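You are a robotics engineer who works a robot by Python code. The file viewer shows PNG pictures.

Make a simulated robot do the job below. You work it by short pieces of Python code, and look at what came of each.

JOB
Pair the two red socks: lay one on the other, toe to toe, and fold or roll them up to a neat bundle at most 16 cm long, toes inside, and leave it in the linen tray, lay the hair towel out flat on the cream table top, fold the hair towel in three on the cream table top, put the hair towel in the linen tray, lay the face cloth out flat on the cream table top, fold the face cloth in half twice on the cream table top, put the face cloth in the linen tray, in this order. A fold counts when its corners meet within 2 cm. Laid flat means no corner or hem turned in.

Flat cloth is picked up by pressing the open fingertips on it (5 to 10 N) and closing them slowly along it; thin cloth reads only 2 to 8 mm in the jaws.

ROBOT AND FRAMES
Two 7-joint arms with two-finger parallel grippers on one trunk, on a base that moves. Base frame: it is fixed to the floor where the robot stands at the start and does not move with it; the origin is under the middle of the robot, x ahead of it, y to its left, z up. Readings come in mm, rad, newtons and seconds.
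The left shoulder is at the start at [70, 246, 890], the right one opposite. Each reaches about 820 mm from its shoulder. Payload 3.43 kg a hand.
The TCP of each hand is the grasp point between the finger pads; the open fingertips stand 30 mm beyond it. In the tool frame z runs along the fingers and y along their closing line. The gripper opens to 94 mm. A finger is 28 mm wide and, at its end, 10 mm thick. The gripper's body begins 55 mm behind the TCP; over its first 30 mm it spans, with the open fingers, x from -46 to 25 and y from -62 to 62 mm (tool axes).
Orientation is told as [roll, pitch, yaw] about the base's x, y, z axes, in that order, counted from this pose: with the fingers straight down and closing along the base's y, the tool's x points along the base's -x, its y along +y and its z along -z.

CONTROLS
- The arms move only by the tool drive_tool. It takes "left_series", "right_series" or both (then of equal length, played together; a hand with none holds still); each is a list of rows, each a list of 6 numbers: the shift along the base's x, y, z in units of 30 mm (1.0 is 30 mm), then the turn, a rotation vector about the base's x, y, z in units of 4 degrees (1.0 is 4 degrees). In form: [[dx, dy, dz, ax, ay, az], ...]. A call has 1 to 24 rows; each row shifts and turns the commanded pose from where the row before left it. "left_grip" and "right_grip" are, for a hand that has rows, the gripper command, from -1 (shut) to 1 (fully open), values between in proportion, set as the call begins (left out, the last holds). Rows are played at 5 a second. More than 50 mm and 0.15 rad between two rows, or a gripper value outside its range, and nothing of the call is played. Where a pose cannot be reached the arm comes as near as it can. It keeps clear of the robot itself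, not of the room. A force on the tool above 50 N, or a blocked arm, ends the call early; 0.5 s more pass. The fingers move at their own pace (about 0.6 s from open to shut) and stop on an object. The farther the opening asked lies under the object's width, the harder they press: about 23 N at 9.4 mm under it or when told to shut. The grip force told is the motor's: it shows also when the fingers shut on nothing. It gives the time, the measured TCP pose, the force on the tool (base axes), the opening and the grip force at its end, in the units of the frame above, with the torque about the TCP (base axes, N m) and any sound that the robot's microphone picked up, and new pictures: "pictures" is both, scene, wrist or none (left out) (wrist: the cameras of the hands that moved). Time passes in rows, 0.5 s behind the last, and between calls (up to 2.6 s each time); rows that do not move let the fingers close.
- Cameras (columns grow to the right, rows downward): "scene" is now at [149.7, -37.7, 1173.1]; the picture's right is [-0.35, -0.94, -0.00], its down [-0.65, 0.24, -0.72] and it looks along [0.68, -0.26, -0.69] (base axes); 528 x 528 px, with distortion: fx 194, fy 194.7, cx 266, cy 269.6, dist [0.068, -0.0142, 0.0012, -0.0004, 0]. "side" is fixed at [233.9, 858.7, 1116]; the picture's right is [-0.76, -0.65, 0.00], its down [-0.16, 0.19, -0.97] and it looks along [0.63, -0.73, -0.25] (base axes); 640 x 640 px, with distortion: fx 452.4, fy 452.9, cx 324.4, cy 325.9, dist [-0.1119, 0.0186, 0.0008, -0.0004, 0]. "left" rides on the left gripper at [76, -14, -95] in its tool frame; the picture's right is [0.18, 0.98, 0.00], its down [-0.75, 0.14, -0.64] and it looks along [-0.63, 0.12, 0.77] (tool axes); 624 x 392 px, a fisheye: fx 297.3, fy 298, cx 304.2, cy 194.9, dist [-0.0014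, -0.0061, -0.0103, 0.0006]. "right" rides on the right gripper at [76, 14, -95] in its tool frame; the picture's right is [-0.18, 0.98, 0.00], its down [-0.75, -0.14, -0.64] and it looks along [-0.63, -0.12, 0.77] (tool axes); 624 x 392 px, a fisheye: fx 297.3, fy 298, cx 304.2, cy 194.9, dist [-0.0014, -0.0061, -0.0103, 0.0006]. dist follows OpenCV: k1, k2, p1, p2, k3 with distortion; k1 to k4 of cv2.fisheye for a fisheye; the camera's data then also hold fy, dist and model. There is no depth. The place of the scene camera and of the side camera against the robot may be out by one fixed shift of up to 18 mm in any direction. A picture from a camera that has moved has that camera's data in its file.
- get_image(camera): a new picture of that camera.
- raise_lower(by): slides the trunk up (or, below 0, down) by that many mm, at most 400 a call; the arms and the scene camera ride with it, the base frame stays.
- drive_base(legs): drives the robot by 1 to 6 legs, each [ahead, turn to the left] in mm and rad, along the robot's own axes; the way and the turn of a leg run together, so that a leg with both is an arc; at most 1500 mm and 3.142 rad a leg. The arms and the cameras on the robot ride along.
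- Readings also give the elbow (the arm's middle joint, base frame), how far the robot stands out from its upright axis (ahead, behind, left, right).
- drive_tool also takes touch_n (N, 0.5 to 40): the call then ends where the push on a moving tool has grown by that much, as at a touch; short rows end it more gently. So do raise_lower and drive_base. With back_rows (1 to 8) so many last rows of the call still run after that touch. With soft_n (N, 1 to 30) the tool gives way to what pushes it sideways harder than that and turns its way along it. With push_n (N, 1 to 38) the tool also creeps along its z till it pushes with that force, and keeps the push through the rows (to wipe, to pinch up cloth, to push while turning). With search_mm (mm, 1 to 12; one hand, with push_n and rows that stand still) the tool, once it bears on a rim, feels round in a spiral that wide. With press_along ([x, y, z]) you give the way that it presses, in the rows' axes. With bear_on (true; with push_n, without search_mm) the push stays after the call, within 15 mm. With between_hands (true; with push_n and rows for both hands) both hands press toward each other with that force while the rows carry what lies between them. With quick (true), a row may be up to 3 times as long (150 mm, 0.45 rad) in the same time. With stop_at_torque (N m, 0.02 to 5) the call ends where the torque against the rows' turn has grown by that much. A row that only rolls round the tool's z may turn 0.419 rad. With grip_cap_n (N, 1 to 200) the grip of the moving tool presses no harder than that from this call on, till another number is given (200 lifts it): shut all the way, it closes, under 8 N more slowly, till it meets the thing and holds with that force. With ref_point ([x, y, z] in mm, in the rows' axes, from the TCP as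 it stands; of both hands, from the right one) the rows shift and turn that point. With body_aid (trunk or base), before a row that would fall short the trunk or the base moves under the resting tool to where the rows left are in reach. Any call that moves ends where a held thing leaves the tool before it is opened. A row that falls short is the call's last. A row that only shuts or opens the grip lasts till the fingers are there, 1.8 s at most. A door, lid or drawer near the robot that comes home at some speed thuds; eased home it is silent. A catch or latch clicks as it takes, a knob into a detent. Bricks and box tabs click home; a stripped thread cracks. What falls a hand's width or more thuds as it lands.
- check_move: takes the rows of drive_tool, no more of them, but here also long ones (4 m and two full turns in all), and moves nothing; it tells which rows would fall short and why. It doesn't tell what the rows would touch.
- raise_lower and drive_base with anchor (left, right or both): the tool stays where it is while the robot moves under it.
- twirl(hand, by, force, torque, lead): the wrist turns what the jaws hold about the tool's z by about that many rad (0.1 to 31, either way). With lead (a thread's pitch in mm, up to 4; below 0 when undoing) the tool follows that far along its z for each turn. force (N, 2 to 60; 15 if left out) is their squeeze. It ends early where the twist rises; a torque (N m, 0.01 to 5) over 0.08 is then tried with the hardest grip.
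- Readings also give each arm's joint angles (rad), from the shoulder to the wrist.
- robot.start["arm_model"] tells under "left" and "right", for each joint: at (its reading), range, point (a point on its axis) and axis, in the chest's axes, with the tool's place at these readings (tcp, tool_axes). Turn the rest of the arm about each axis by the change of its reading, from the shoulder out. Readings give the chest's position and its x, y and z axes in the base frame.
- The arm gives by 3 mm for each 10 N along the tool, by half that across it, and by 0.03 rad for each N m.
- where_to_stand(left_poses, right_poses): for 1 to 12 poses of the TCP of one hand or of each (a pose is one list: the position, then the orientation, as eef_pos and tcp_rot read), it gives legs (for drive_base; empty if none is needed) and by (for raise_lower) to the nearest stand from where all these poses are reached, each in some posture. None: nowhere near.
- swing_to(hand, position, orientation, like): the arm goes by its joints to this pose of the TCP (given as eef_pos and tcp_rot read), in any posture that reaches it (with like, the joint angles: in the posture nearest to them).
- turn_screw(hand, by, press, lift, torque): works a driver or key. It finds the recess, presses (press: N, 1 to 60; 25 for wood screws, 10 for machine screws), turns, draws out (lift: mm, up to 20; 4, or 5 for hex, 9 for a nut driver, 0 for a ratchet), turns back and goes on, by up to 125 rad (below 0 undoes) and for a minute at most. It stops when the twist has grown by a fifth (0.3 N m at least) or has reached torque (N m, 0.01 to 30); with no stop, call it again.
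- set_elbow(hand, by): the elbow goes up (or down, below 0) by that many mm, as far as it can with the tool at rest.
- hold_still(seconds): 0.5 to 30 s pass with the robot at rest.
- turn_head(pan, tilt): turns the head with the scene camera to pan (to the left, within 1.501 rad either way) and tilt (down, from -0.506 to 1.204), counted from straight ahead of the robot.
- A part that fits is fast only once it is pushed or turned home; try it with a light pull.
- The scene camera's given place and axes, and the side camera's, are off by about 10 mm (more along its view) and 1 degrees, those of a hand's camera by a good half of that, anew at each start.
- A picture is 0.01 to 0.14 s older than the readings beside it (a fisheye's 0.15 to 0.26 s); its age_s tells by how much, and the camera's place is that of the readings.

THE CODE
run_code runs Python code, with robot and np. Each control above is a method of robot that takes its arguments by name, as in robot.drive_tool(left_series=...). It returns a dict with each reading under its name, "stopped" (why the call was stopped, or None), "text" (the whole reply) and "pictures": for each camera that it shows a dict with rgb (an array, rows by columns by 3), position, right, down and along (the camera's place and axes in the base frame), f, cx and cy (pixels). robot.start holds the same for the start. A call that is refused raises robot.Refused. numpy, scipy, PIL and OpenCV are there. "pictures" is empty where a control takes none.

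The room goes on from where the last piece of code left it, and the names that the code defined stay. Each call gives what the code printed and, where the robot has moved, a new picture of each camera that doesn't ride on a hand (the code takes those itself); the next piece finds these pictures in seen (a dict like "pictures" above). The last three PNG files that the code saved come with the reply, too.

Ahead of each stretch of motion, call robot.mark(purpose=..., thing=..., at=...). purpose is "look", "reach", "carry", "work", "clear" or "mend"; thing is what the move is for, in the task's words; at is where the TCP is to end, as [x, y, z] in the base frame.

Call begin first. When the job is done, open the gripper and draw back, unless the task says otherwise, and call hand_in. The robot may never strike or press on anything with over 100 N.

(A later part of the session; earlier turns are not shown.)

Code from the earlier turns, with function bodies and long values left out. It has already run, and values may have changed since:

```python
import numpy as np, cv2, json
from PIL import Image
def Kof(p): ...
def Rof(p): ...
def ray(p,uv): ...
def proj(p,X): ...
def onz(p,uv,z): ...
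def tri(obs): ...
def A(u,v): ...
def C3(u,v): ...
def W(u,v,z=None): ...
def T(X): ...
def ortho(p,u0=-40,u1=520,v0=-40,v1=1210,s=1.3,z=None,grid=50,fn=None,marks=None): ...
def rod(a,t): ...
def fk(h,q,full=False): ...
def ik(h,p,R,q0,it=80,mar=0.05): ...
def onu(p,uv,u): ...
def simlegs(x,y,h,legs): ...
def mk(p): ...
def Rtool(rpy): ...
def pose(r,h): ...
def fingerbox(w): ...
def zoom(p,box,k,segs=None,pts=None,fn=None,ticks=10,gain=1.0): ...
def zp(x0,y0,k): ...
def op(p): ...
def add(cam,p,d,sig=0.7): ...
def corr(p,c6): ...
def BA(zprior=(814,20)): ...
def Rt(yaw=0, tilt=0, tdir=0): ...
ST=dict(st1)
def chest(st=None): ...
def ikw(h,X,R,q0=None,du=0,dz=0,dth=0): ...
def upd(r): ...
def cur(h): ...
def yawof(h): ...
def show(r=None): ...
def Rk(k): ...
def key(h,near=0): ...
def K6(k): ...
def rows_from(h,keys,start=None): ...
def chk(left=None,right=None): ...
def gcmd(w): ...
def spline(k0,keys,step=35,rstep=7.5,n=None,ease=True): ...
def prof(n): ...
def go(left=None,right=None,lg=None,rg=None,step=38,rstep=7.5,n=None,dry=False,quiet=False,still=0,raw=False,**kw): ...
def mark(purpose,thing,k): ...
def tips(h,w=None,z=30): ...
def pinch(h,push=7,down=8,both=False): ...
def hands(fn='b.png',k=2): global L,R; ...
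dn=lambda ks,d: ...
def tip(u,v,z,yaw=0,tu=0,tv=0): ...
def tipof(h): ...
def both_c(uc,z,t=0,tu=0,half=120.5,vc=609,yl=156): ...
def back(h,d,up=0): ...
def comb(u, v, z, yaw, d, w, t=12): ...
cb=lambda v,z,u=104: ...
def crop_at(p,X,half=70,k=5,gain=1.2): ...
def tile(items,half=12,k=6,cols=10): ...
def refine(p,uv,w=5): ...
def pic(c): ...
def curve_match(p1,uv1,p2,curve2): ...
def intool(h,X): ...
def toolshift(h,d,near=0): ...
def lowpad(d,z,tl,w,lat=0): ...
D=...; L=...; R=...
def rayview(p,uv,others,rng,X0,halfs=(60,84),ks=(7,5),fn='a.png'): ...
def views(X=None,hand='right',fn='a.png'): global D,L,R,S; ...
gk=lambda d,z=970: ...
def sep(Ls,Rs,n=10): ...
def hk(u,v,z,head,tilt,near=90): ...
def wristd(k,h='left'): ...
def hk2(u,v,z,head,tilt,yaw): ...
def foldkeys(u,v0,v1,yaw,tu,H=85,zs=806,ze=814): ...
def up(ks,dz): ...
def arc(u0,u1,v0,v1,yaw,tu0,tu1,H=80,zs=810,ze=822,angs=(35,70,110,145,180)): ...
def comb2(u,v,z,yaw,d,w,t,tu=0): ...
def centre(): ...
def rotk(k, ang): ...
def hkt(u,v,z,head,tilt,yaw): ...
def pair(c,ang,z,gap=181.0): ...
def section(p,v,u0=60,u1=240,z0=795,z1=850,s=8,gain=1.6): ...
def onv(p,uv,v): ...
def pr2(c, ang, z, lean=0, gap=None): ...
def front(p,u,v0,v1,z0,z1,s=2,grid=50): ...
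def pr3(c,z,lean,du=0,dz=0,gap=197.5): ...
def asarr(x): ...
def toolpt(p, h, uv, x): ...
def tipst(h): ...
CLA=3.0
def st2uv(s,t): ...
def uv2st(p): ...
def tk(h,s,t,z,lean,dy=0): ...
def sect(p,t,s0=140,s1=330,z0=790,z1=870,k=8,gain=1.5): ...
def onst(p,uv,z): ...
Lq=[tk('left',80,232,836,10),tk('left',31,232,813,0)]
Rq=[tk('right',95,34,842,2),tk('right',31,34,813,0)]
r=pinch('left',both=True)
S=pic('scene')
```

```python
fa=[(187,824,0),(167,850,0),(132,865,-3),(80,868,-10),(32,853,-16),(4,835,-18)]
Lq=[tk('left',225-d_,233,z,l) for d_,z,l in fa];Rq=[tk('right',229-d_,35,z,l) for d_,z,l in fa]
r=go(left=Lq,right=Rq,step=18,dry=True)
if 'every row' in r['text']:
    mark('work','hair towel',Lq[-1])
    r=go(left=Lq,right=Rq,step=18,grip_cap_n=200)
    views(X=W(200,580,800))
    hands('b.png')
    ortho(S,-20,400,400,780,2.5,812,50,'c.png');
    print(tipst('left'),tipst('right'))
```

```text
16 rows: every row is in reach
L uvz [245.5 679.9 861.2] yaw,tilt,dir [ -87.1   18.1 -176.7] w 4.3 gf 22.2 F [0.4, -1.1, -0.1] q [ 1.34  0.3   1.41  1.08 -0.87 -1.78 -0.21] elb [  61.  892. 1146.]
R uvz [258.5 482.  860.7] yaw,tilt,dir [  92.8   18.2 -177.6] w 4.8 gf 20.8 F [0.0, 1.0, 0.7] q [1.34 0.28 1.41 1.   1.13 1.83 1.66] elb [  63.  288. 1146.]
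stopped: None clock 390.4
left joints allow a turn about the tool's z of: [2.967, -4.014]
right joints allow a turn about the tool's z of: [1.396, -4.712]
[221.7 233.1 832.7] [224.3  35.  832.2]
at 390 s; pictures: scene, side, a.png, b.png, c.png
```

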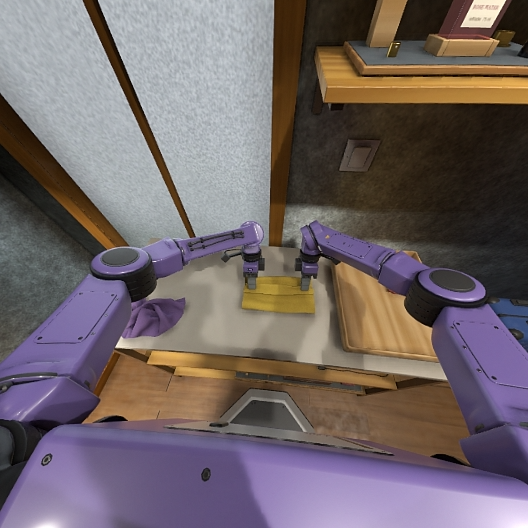

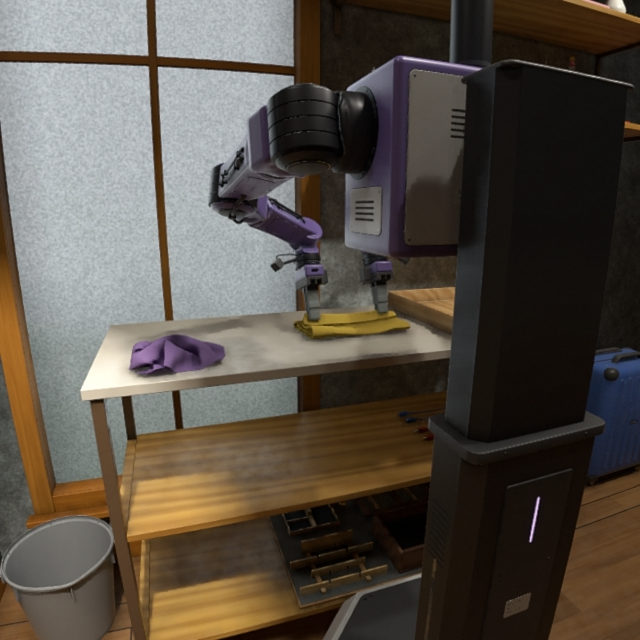

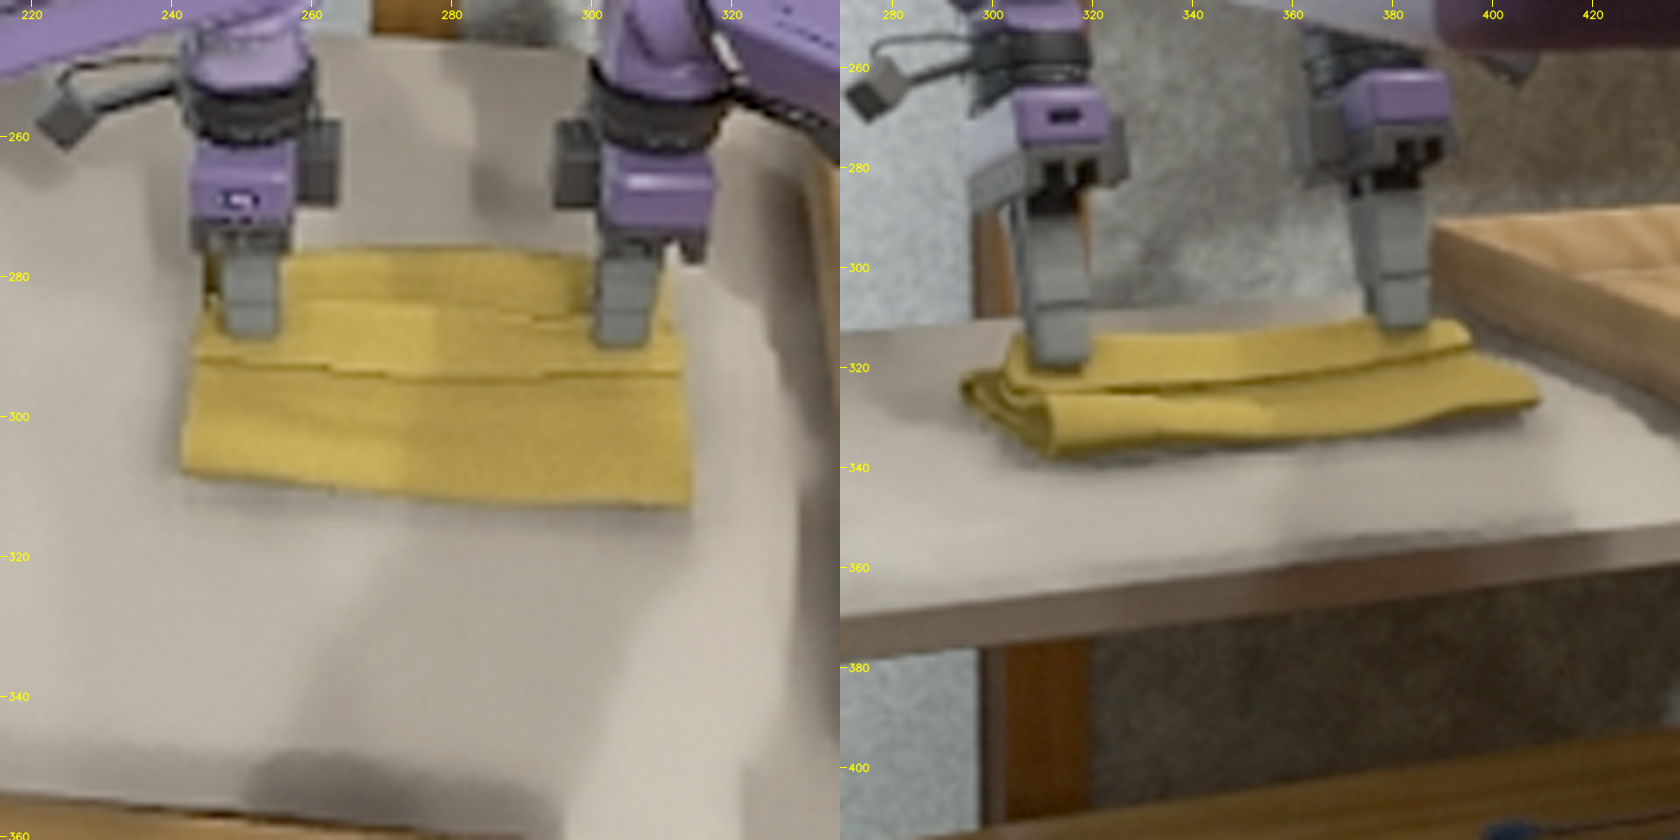

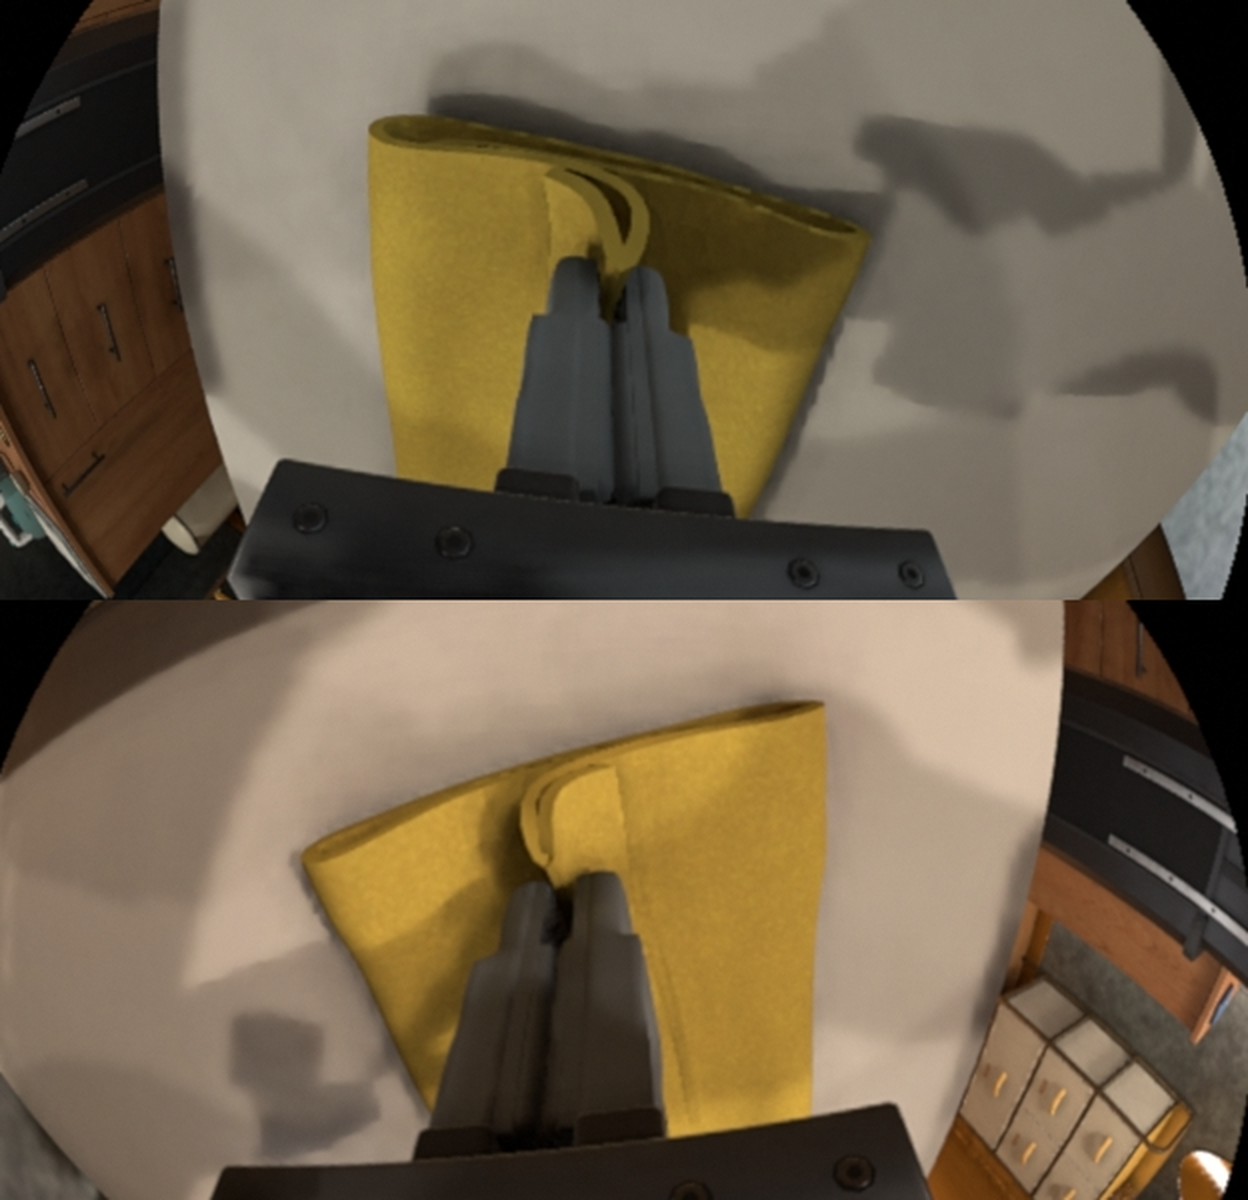

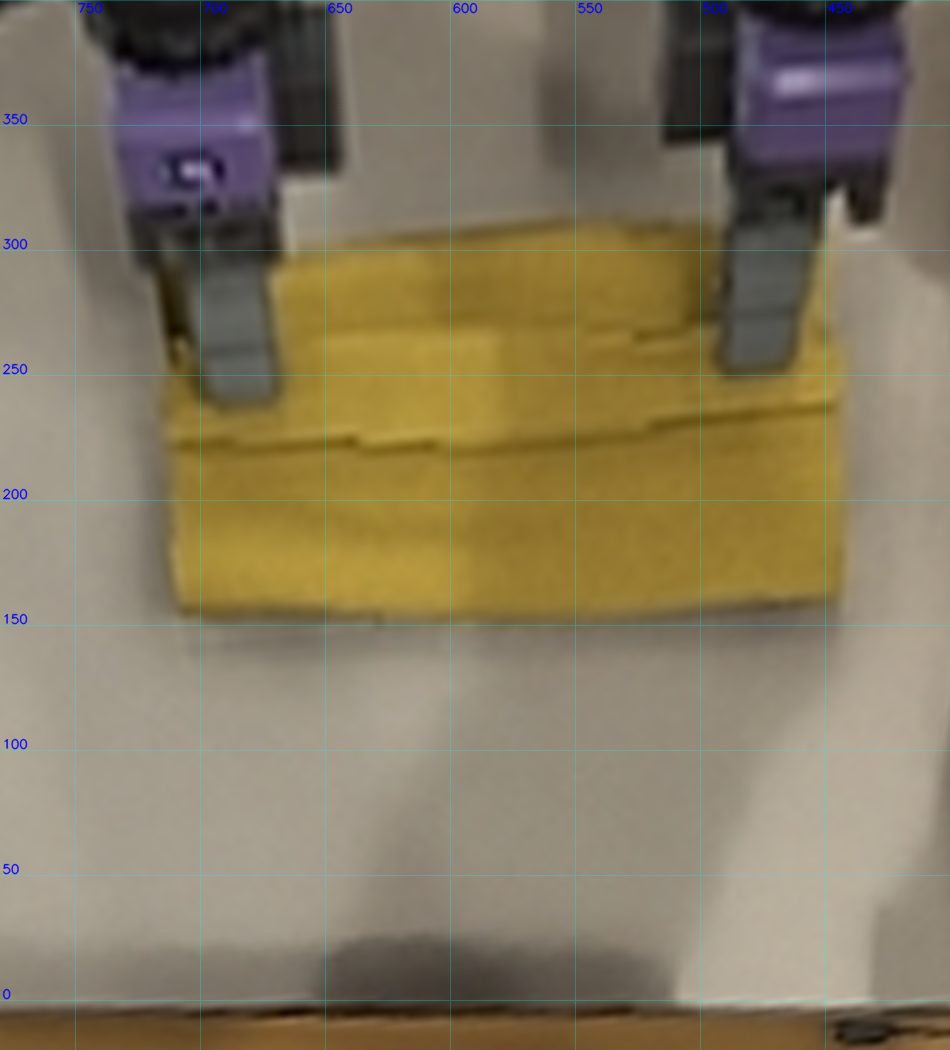

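```python
print('L',[onst(L,uv,800) for uv in [(230,60),(300,75),(400,100)]],'R',[onst(R,uv,800) for uv in [(170,113),(280,77),(390,51)]])
Image.fromarray(np.vstack([sect(L,268,120,310,790,860),sect(R,0,120,310,790,860)])).save('a.png')
Image.fromarray(np.vstack([np.clip(L['rgb'][45:145,175:445]*1.5,0,255).astype(np.uint8),R['rgb'][45:145,145:415]])).resize((270*6,200*6),Image.LANCZOS).save('b.png')
zoom(D,(285,305,345,345),20,fn='c.png',gain=1.6);
```

```text
L [array([160.1, 263.5]), array([206.1, 264.1]), array([264. , 267.3])] R [array([274.3,   1.7]), array([211.8,   3.3]), array([141.5,   3.7])]
at 390 s; pictures: a.png, b.png, c.png
```

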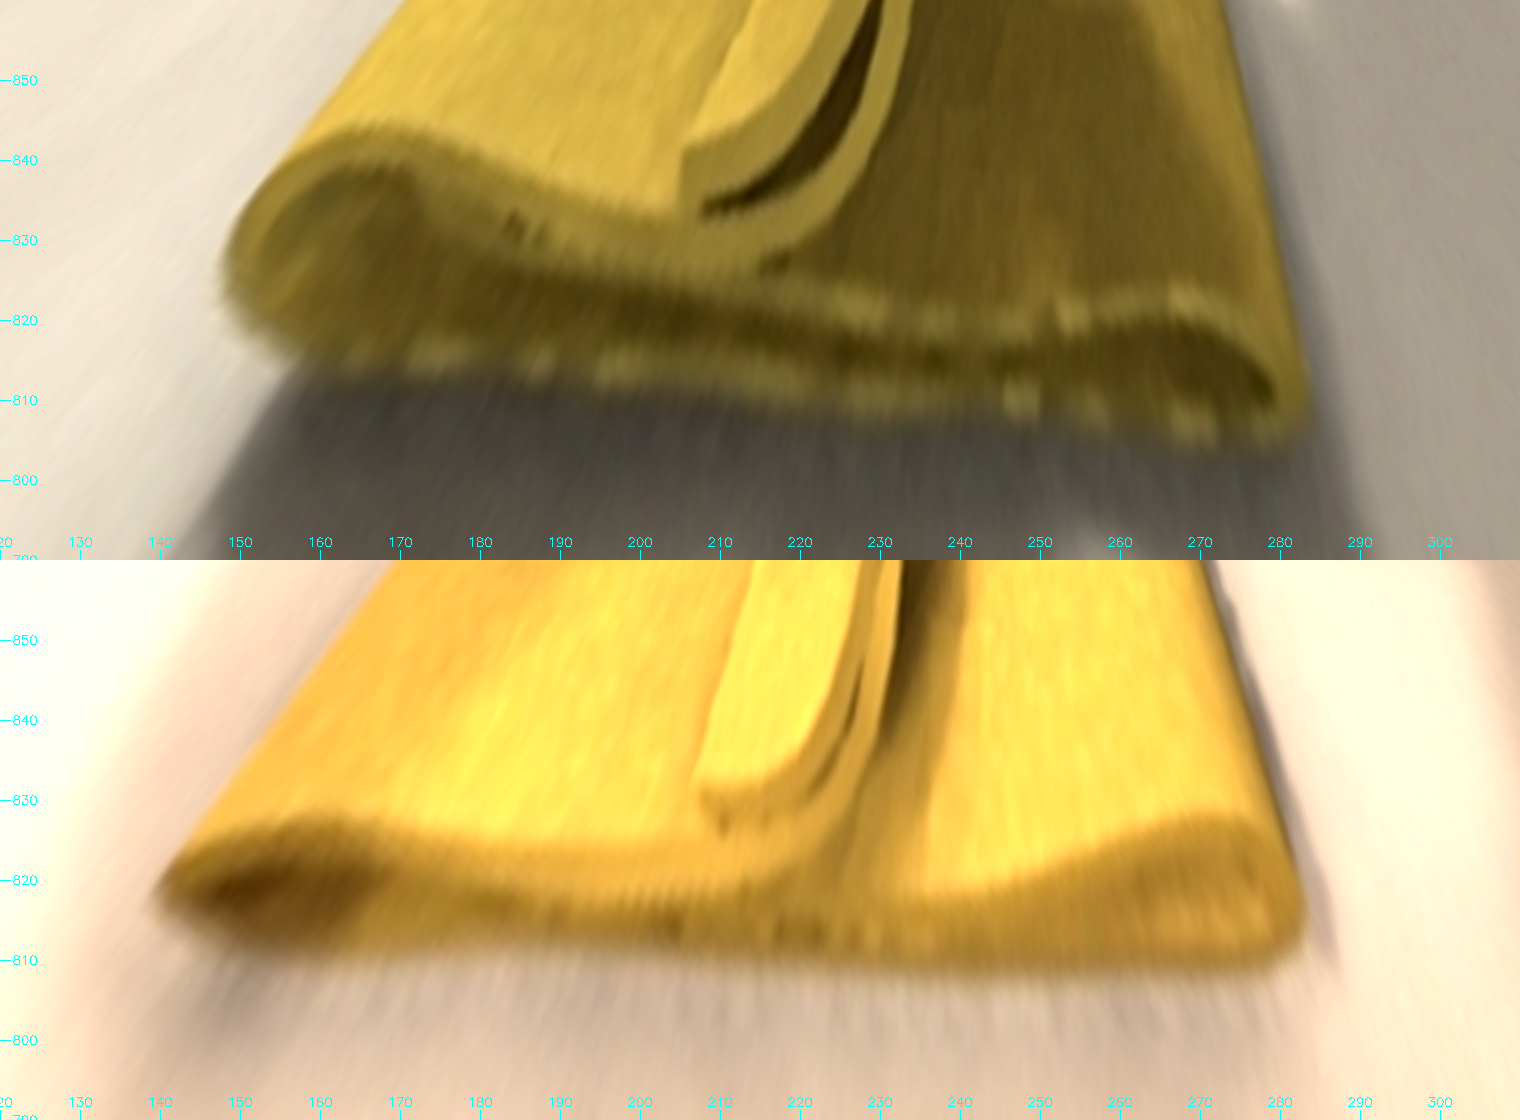

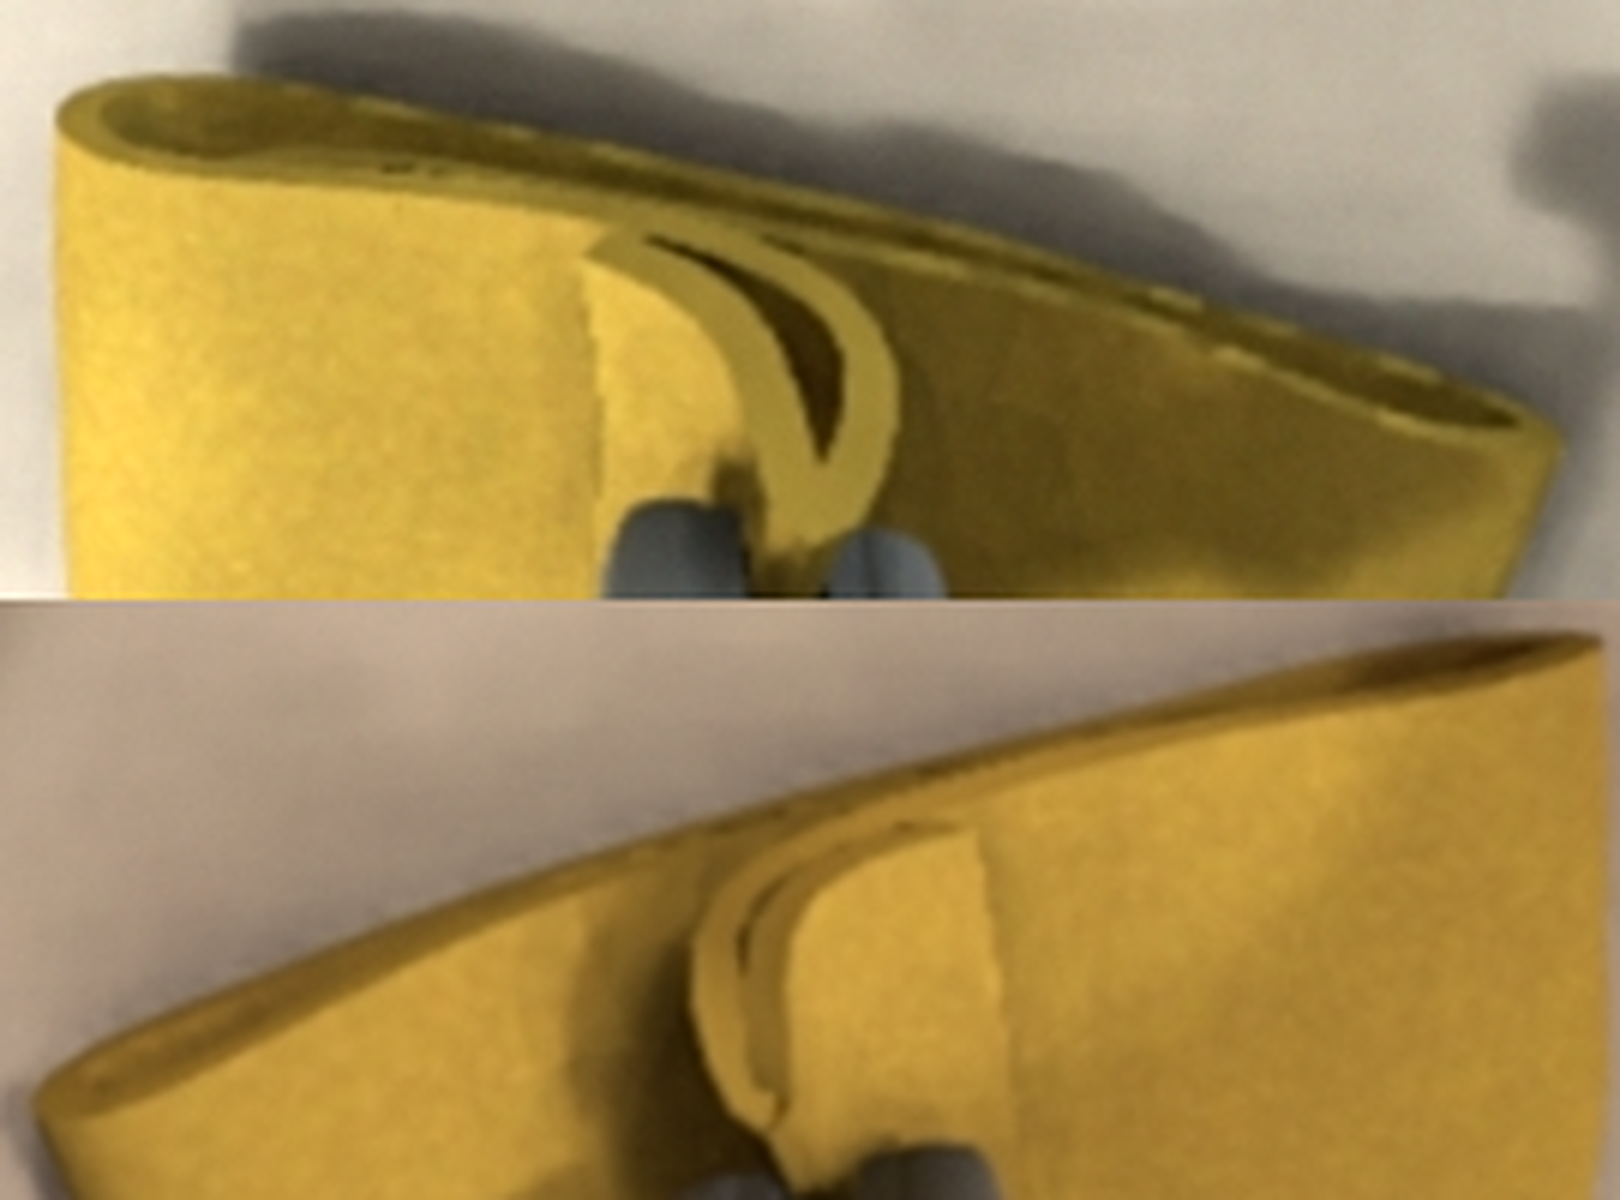

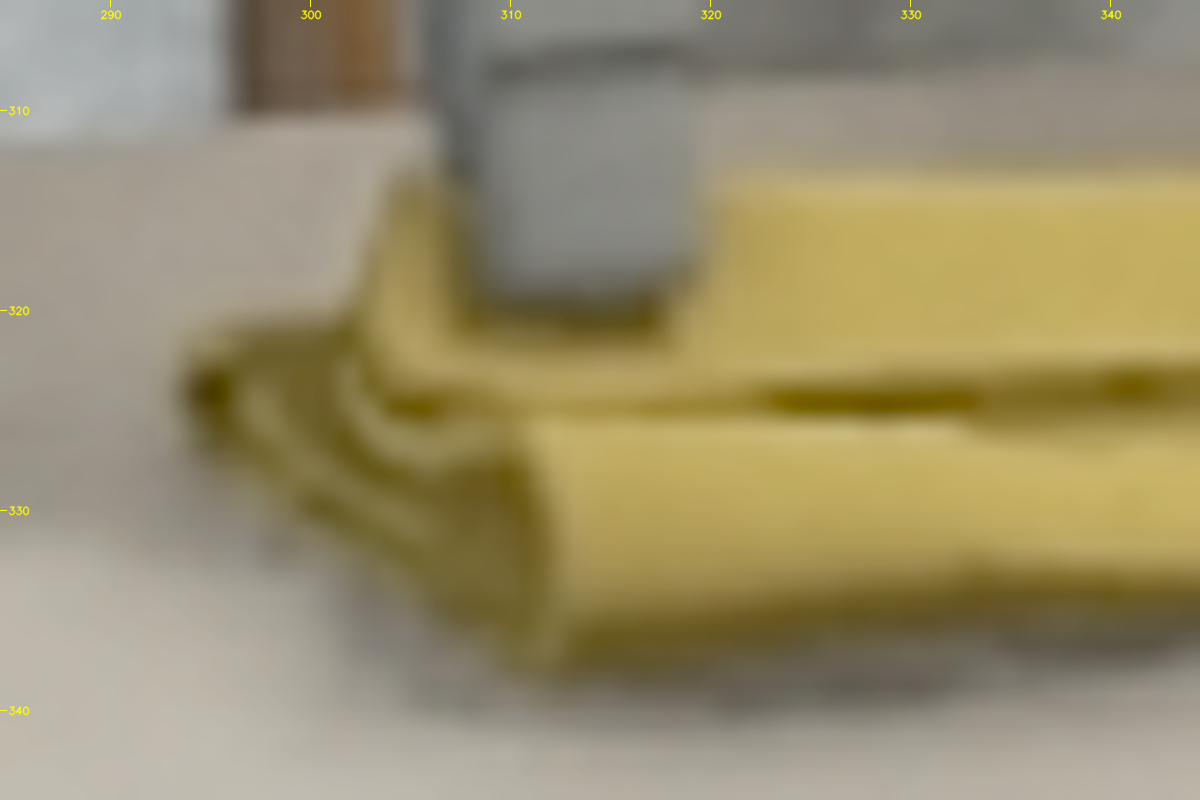

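```python
kl=tk('left',226,233,836,-2);kr=tk('right',229,35,836,-2)
mark('work','hair towel',kl)
r=go(left=[kl],right=[kr],n=3,lg=66,rg=66)
views(X=W(220,580,800))
Image.fromarray(np.vstack([np.clip(L['rgb'][45:195,175:445]*1.4,0,255).astype(np.uint8),R['rgb'][45:195,145:415]])).resize((270*5,300*5),Image.LANCZOS).save('b.png')
Image.fromarray(np.vstack([sect(L,264,120,310,790,860),sect(R,3,120,310,790,860,gain=1.1)])).save('c.png')
```

```text
L uvz [241.2 679.4 866.5] yaw,tilt,dir [ -87.2    1.9 -170.3] w 66.0 gf 0.0 F [0.5, 0.3, -0.1] q [ 1.39  0.46  1.37  1.44 -1.22 -1.53 -0.07] elb [  56.  934. 1158.]
R uvz [255.  481.3 867.2] yaw,tilt,dir [  92.8    2.5 -171.9] w 66.2 gf 0.1 F [-0.2, -0.5, 0.3] q [1.34 0.46 1.45 1.37 0.96 1.6  1.99] elb [  48.  241. 1147.]
stopped: None clock 391.9
left joints allow a turn about the tool's z of: [2.967, -4.014]
right joints allow a turn about the tool's z of: [1.745, -5.061]
at 392 s; pictures: scene, side, a.png, b.png, c.png
```

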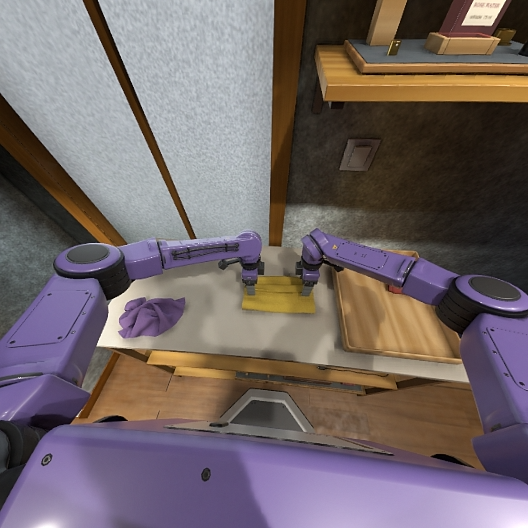

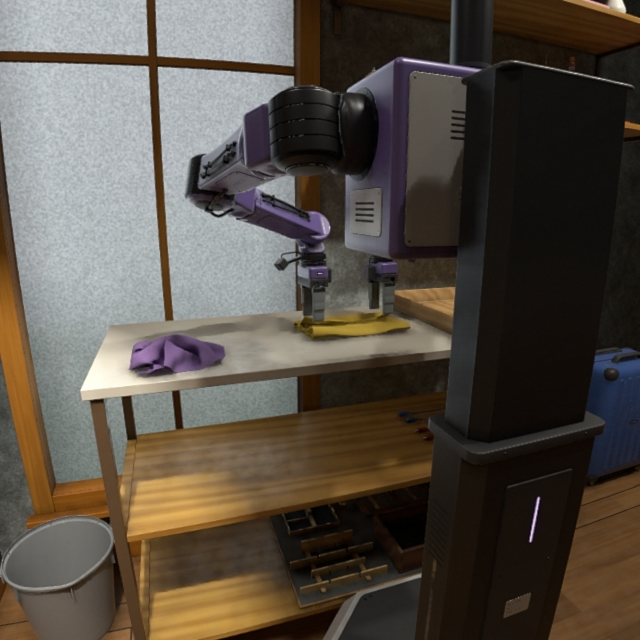

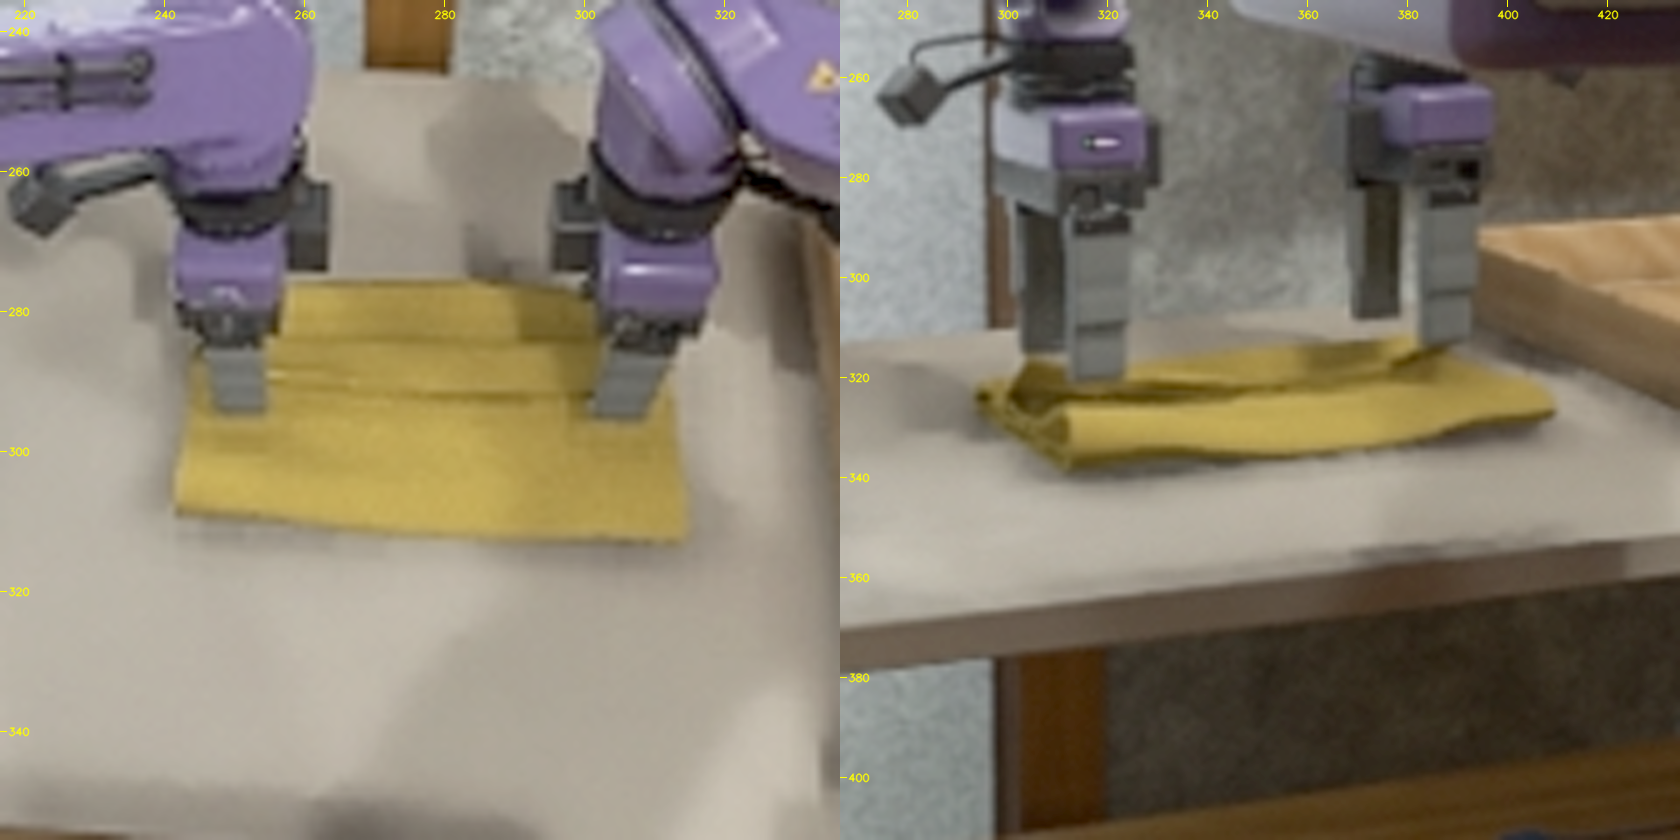

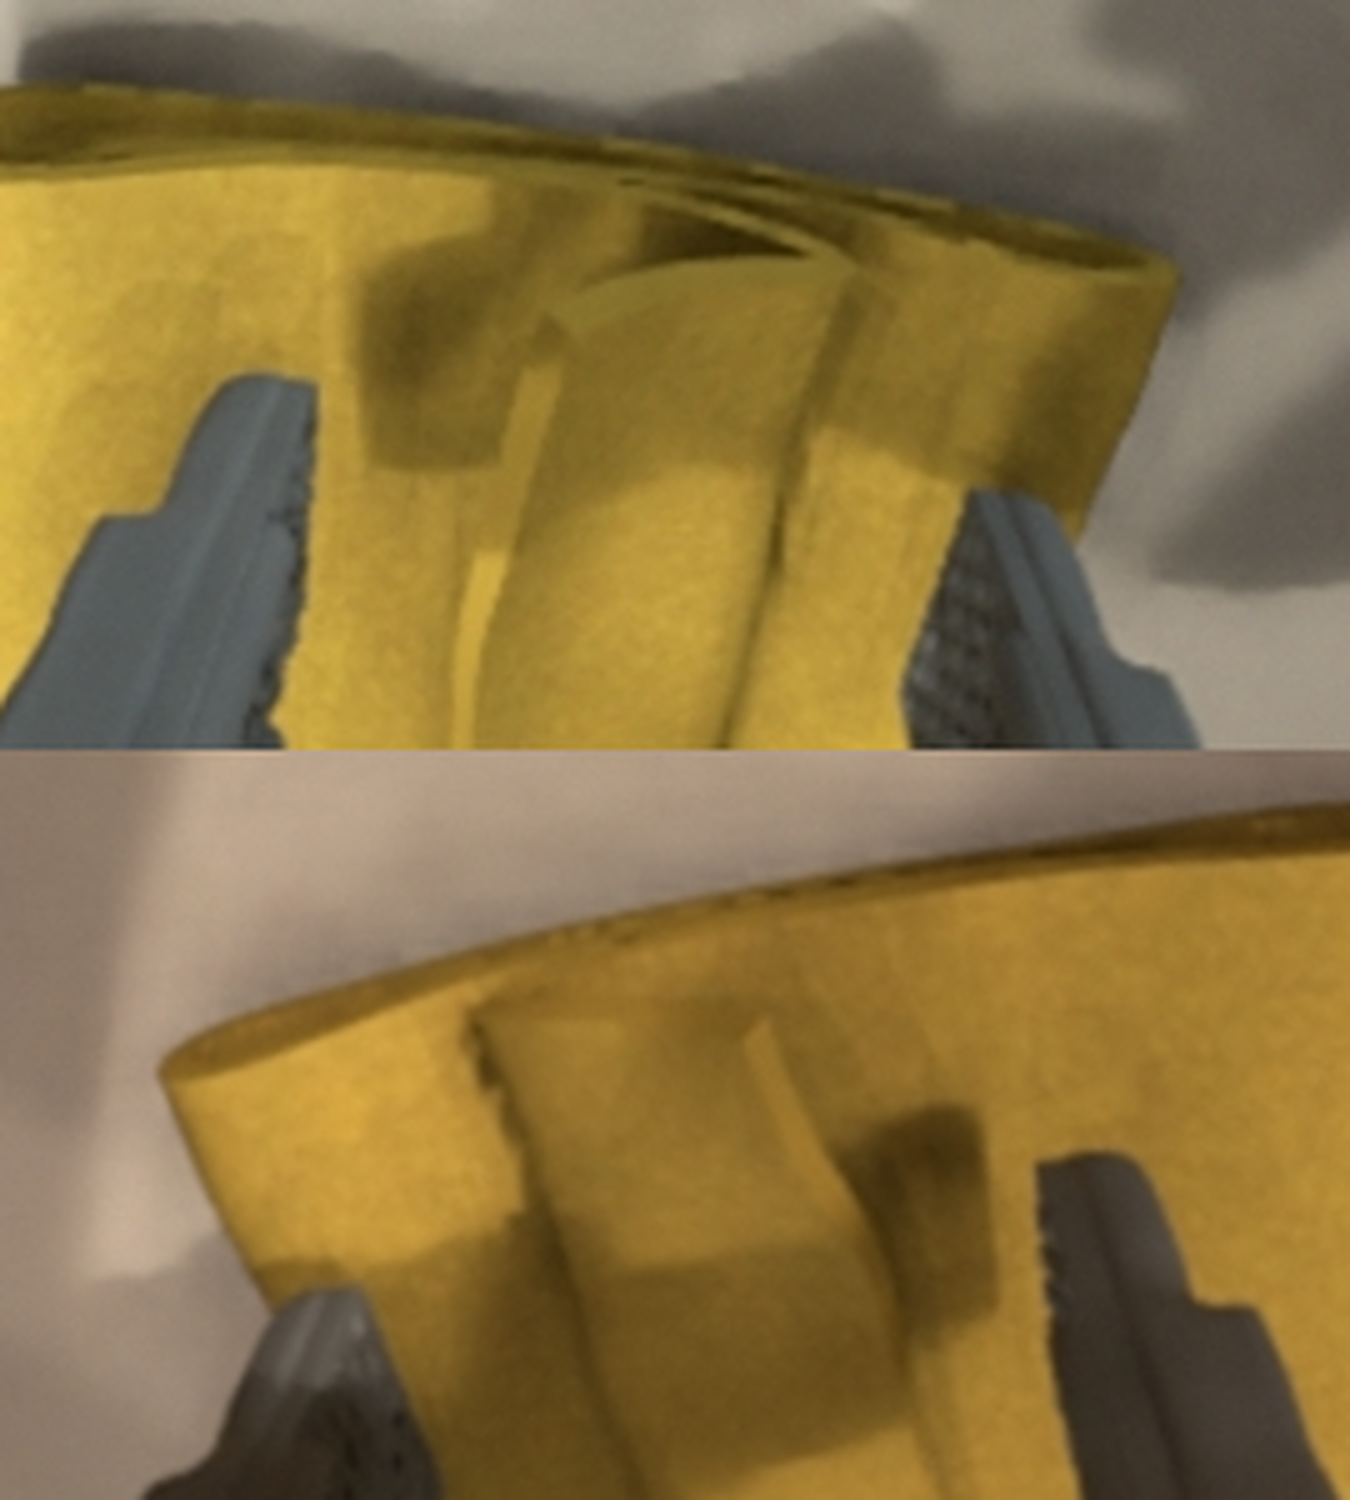

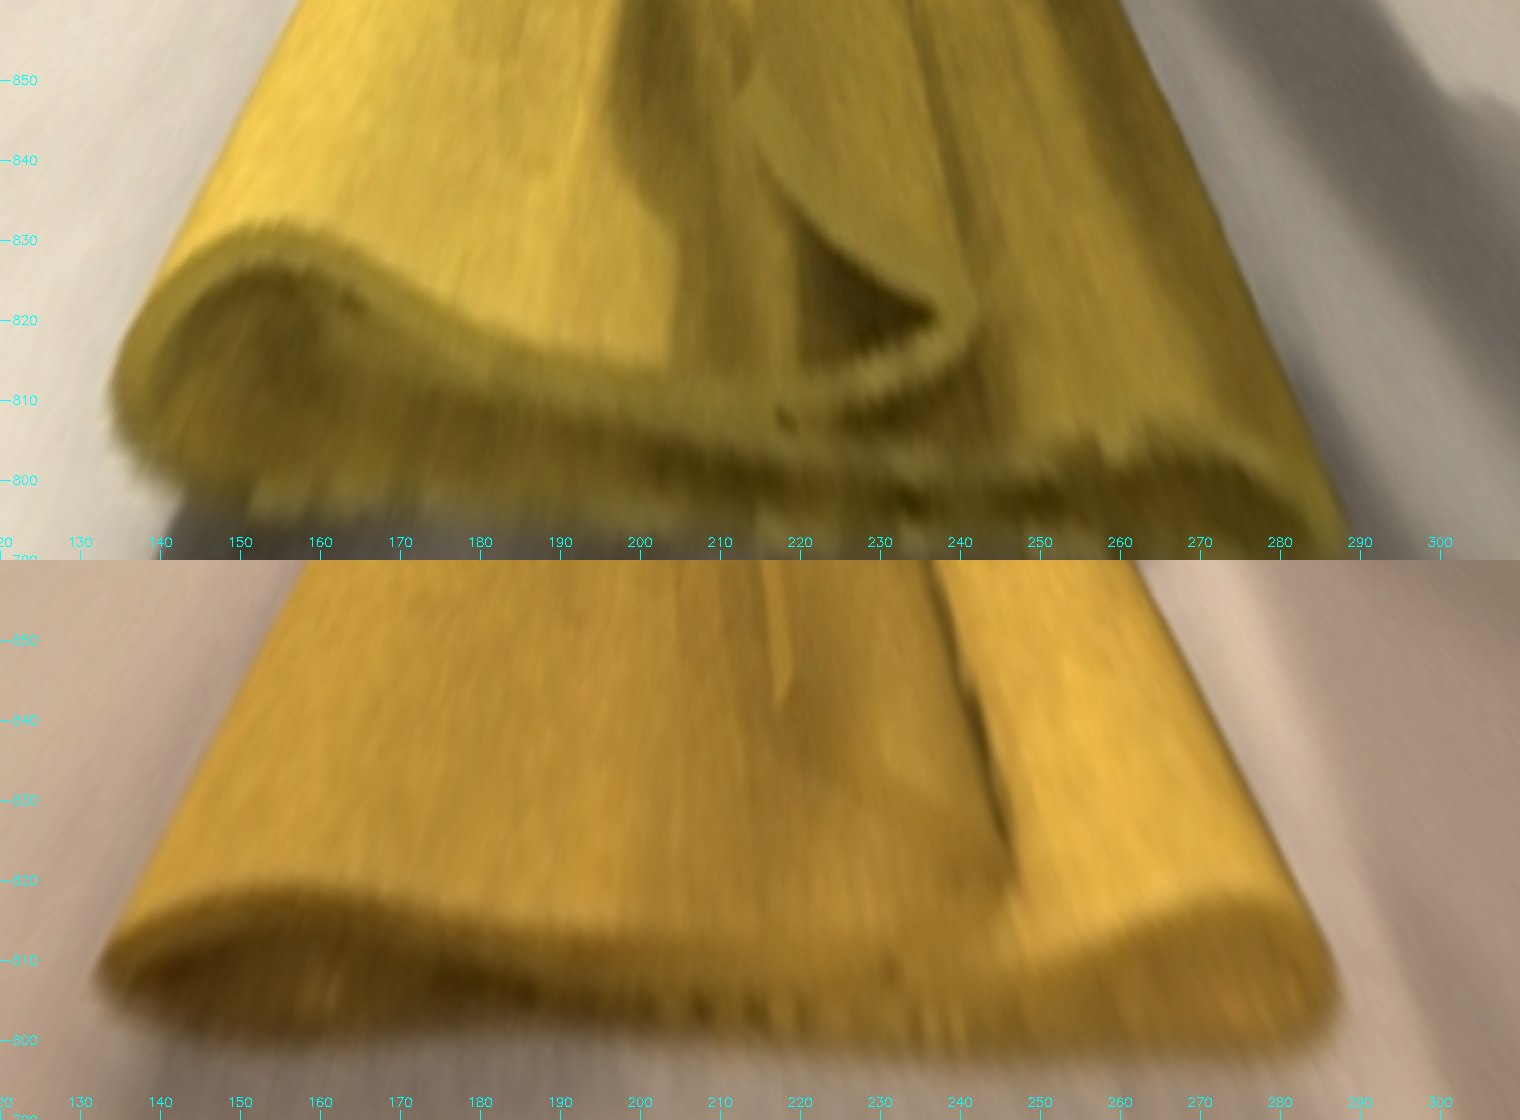

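```python
def cbk(h,s,t,z,w,tl):
    u,v=st2uv(s,t);a_=np.radians(CLA)
    return comb(u,v,z,CLA+(-90 if h=='left' else 90),(np.cos(a_),np.sin(a_)),w,tl)
stq=[(199,822.5,9),(222,821.5,12),(248,824,12),(274,829,12),(296,829,12)]
Lc=[cbk('left',s_,233,z_,66,t_) for s_,z_,t_ in stq];Rc=[cbk('right',s_+3,35,z_-0.5,66,t_) for s_,z_,t_ in stq]
r=go(left=Lc,right=Rc,dry=True,step=13,rstep=5)
if 'every row' in r['text']:
    mark('work','hair towel',Lc[-1])
    r=go(left=Lc,right=Rc,step=13,rstep=5)
    views(X=W(220,580,800));hands('b.png')
    Image.fromarray(np.vstack([sect(L,266,120,310,790,860),sect(R,3,120,310,790,860,gain=1.1)])).save('c.png')
```

```text
12 rows: every row is in reach
L uvz [337.9 685.  865.9] yaw,tilt,dir [-87.1  12.    3.5] w 66.0 gf 0.1 F [0.0, -0.2, 0.3] q [ 1.37  0.34  1.4   1.15 -1.45 -1.36 -0.22] elb [  64.  899. 1148.]
R uvz [348.6 487.6 864.7] yaw,tilt,dir [93.1 12.3  2.3] w 66.2 gf 0.1 F [0.6, 0.0, -0.4] q [1.31 0.32 1.49 1.08 0.88 1.37 1.97] elb [  60.  277. 1140.]
stopped: None clock 394.8
left joints allow a turn about the tool's z of: [2.793, -3.316]
right joints allow a turn about the tool's z of: [1.571, -5.061]
at 395 s; pictures: scene, side, a.png, b.png, c.png
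```

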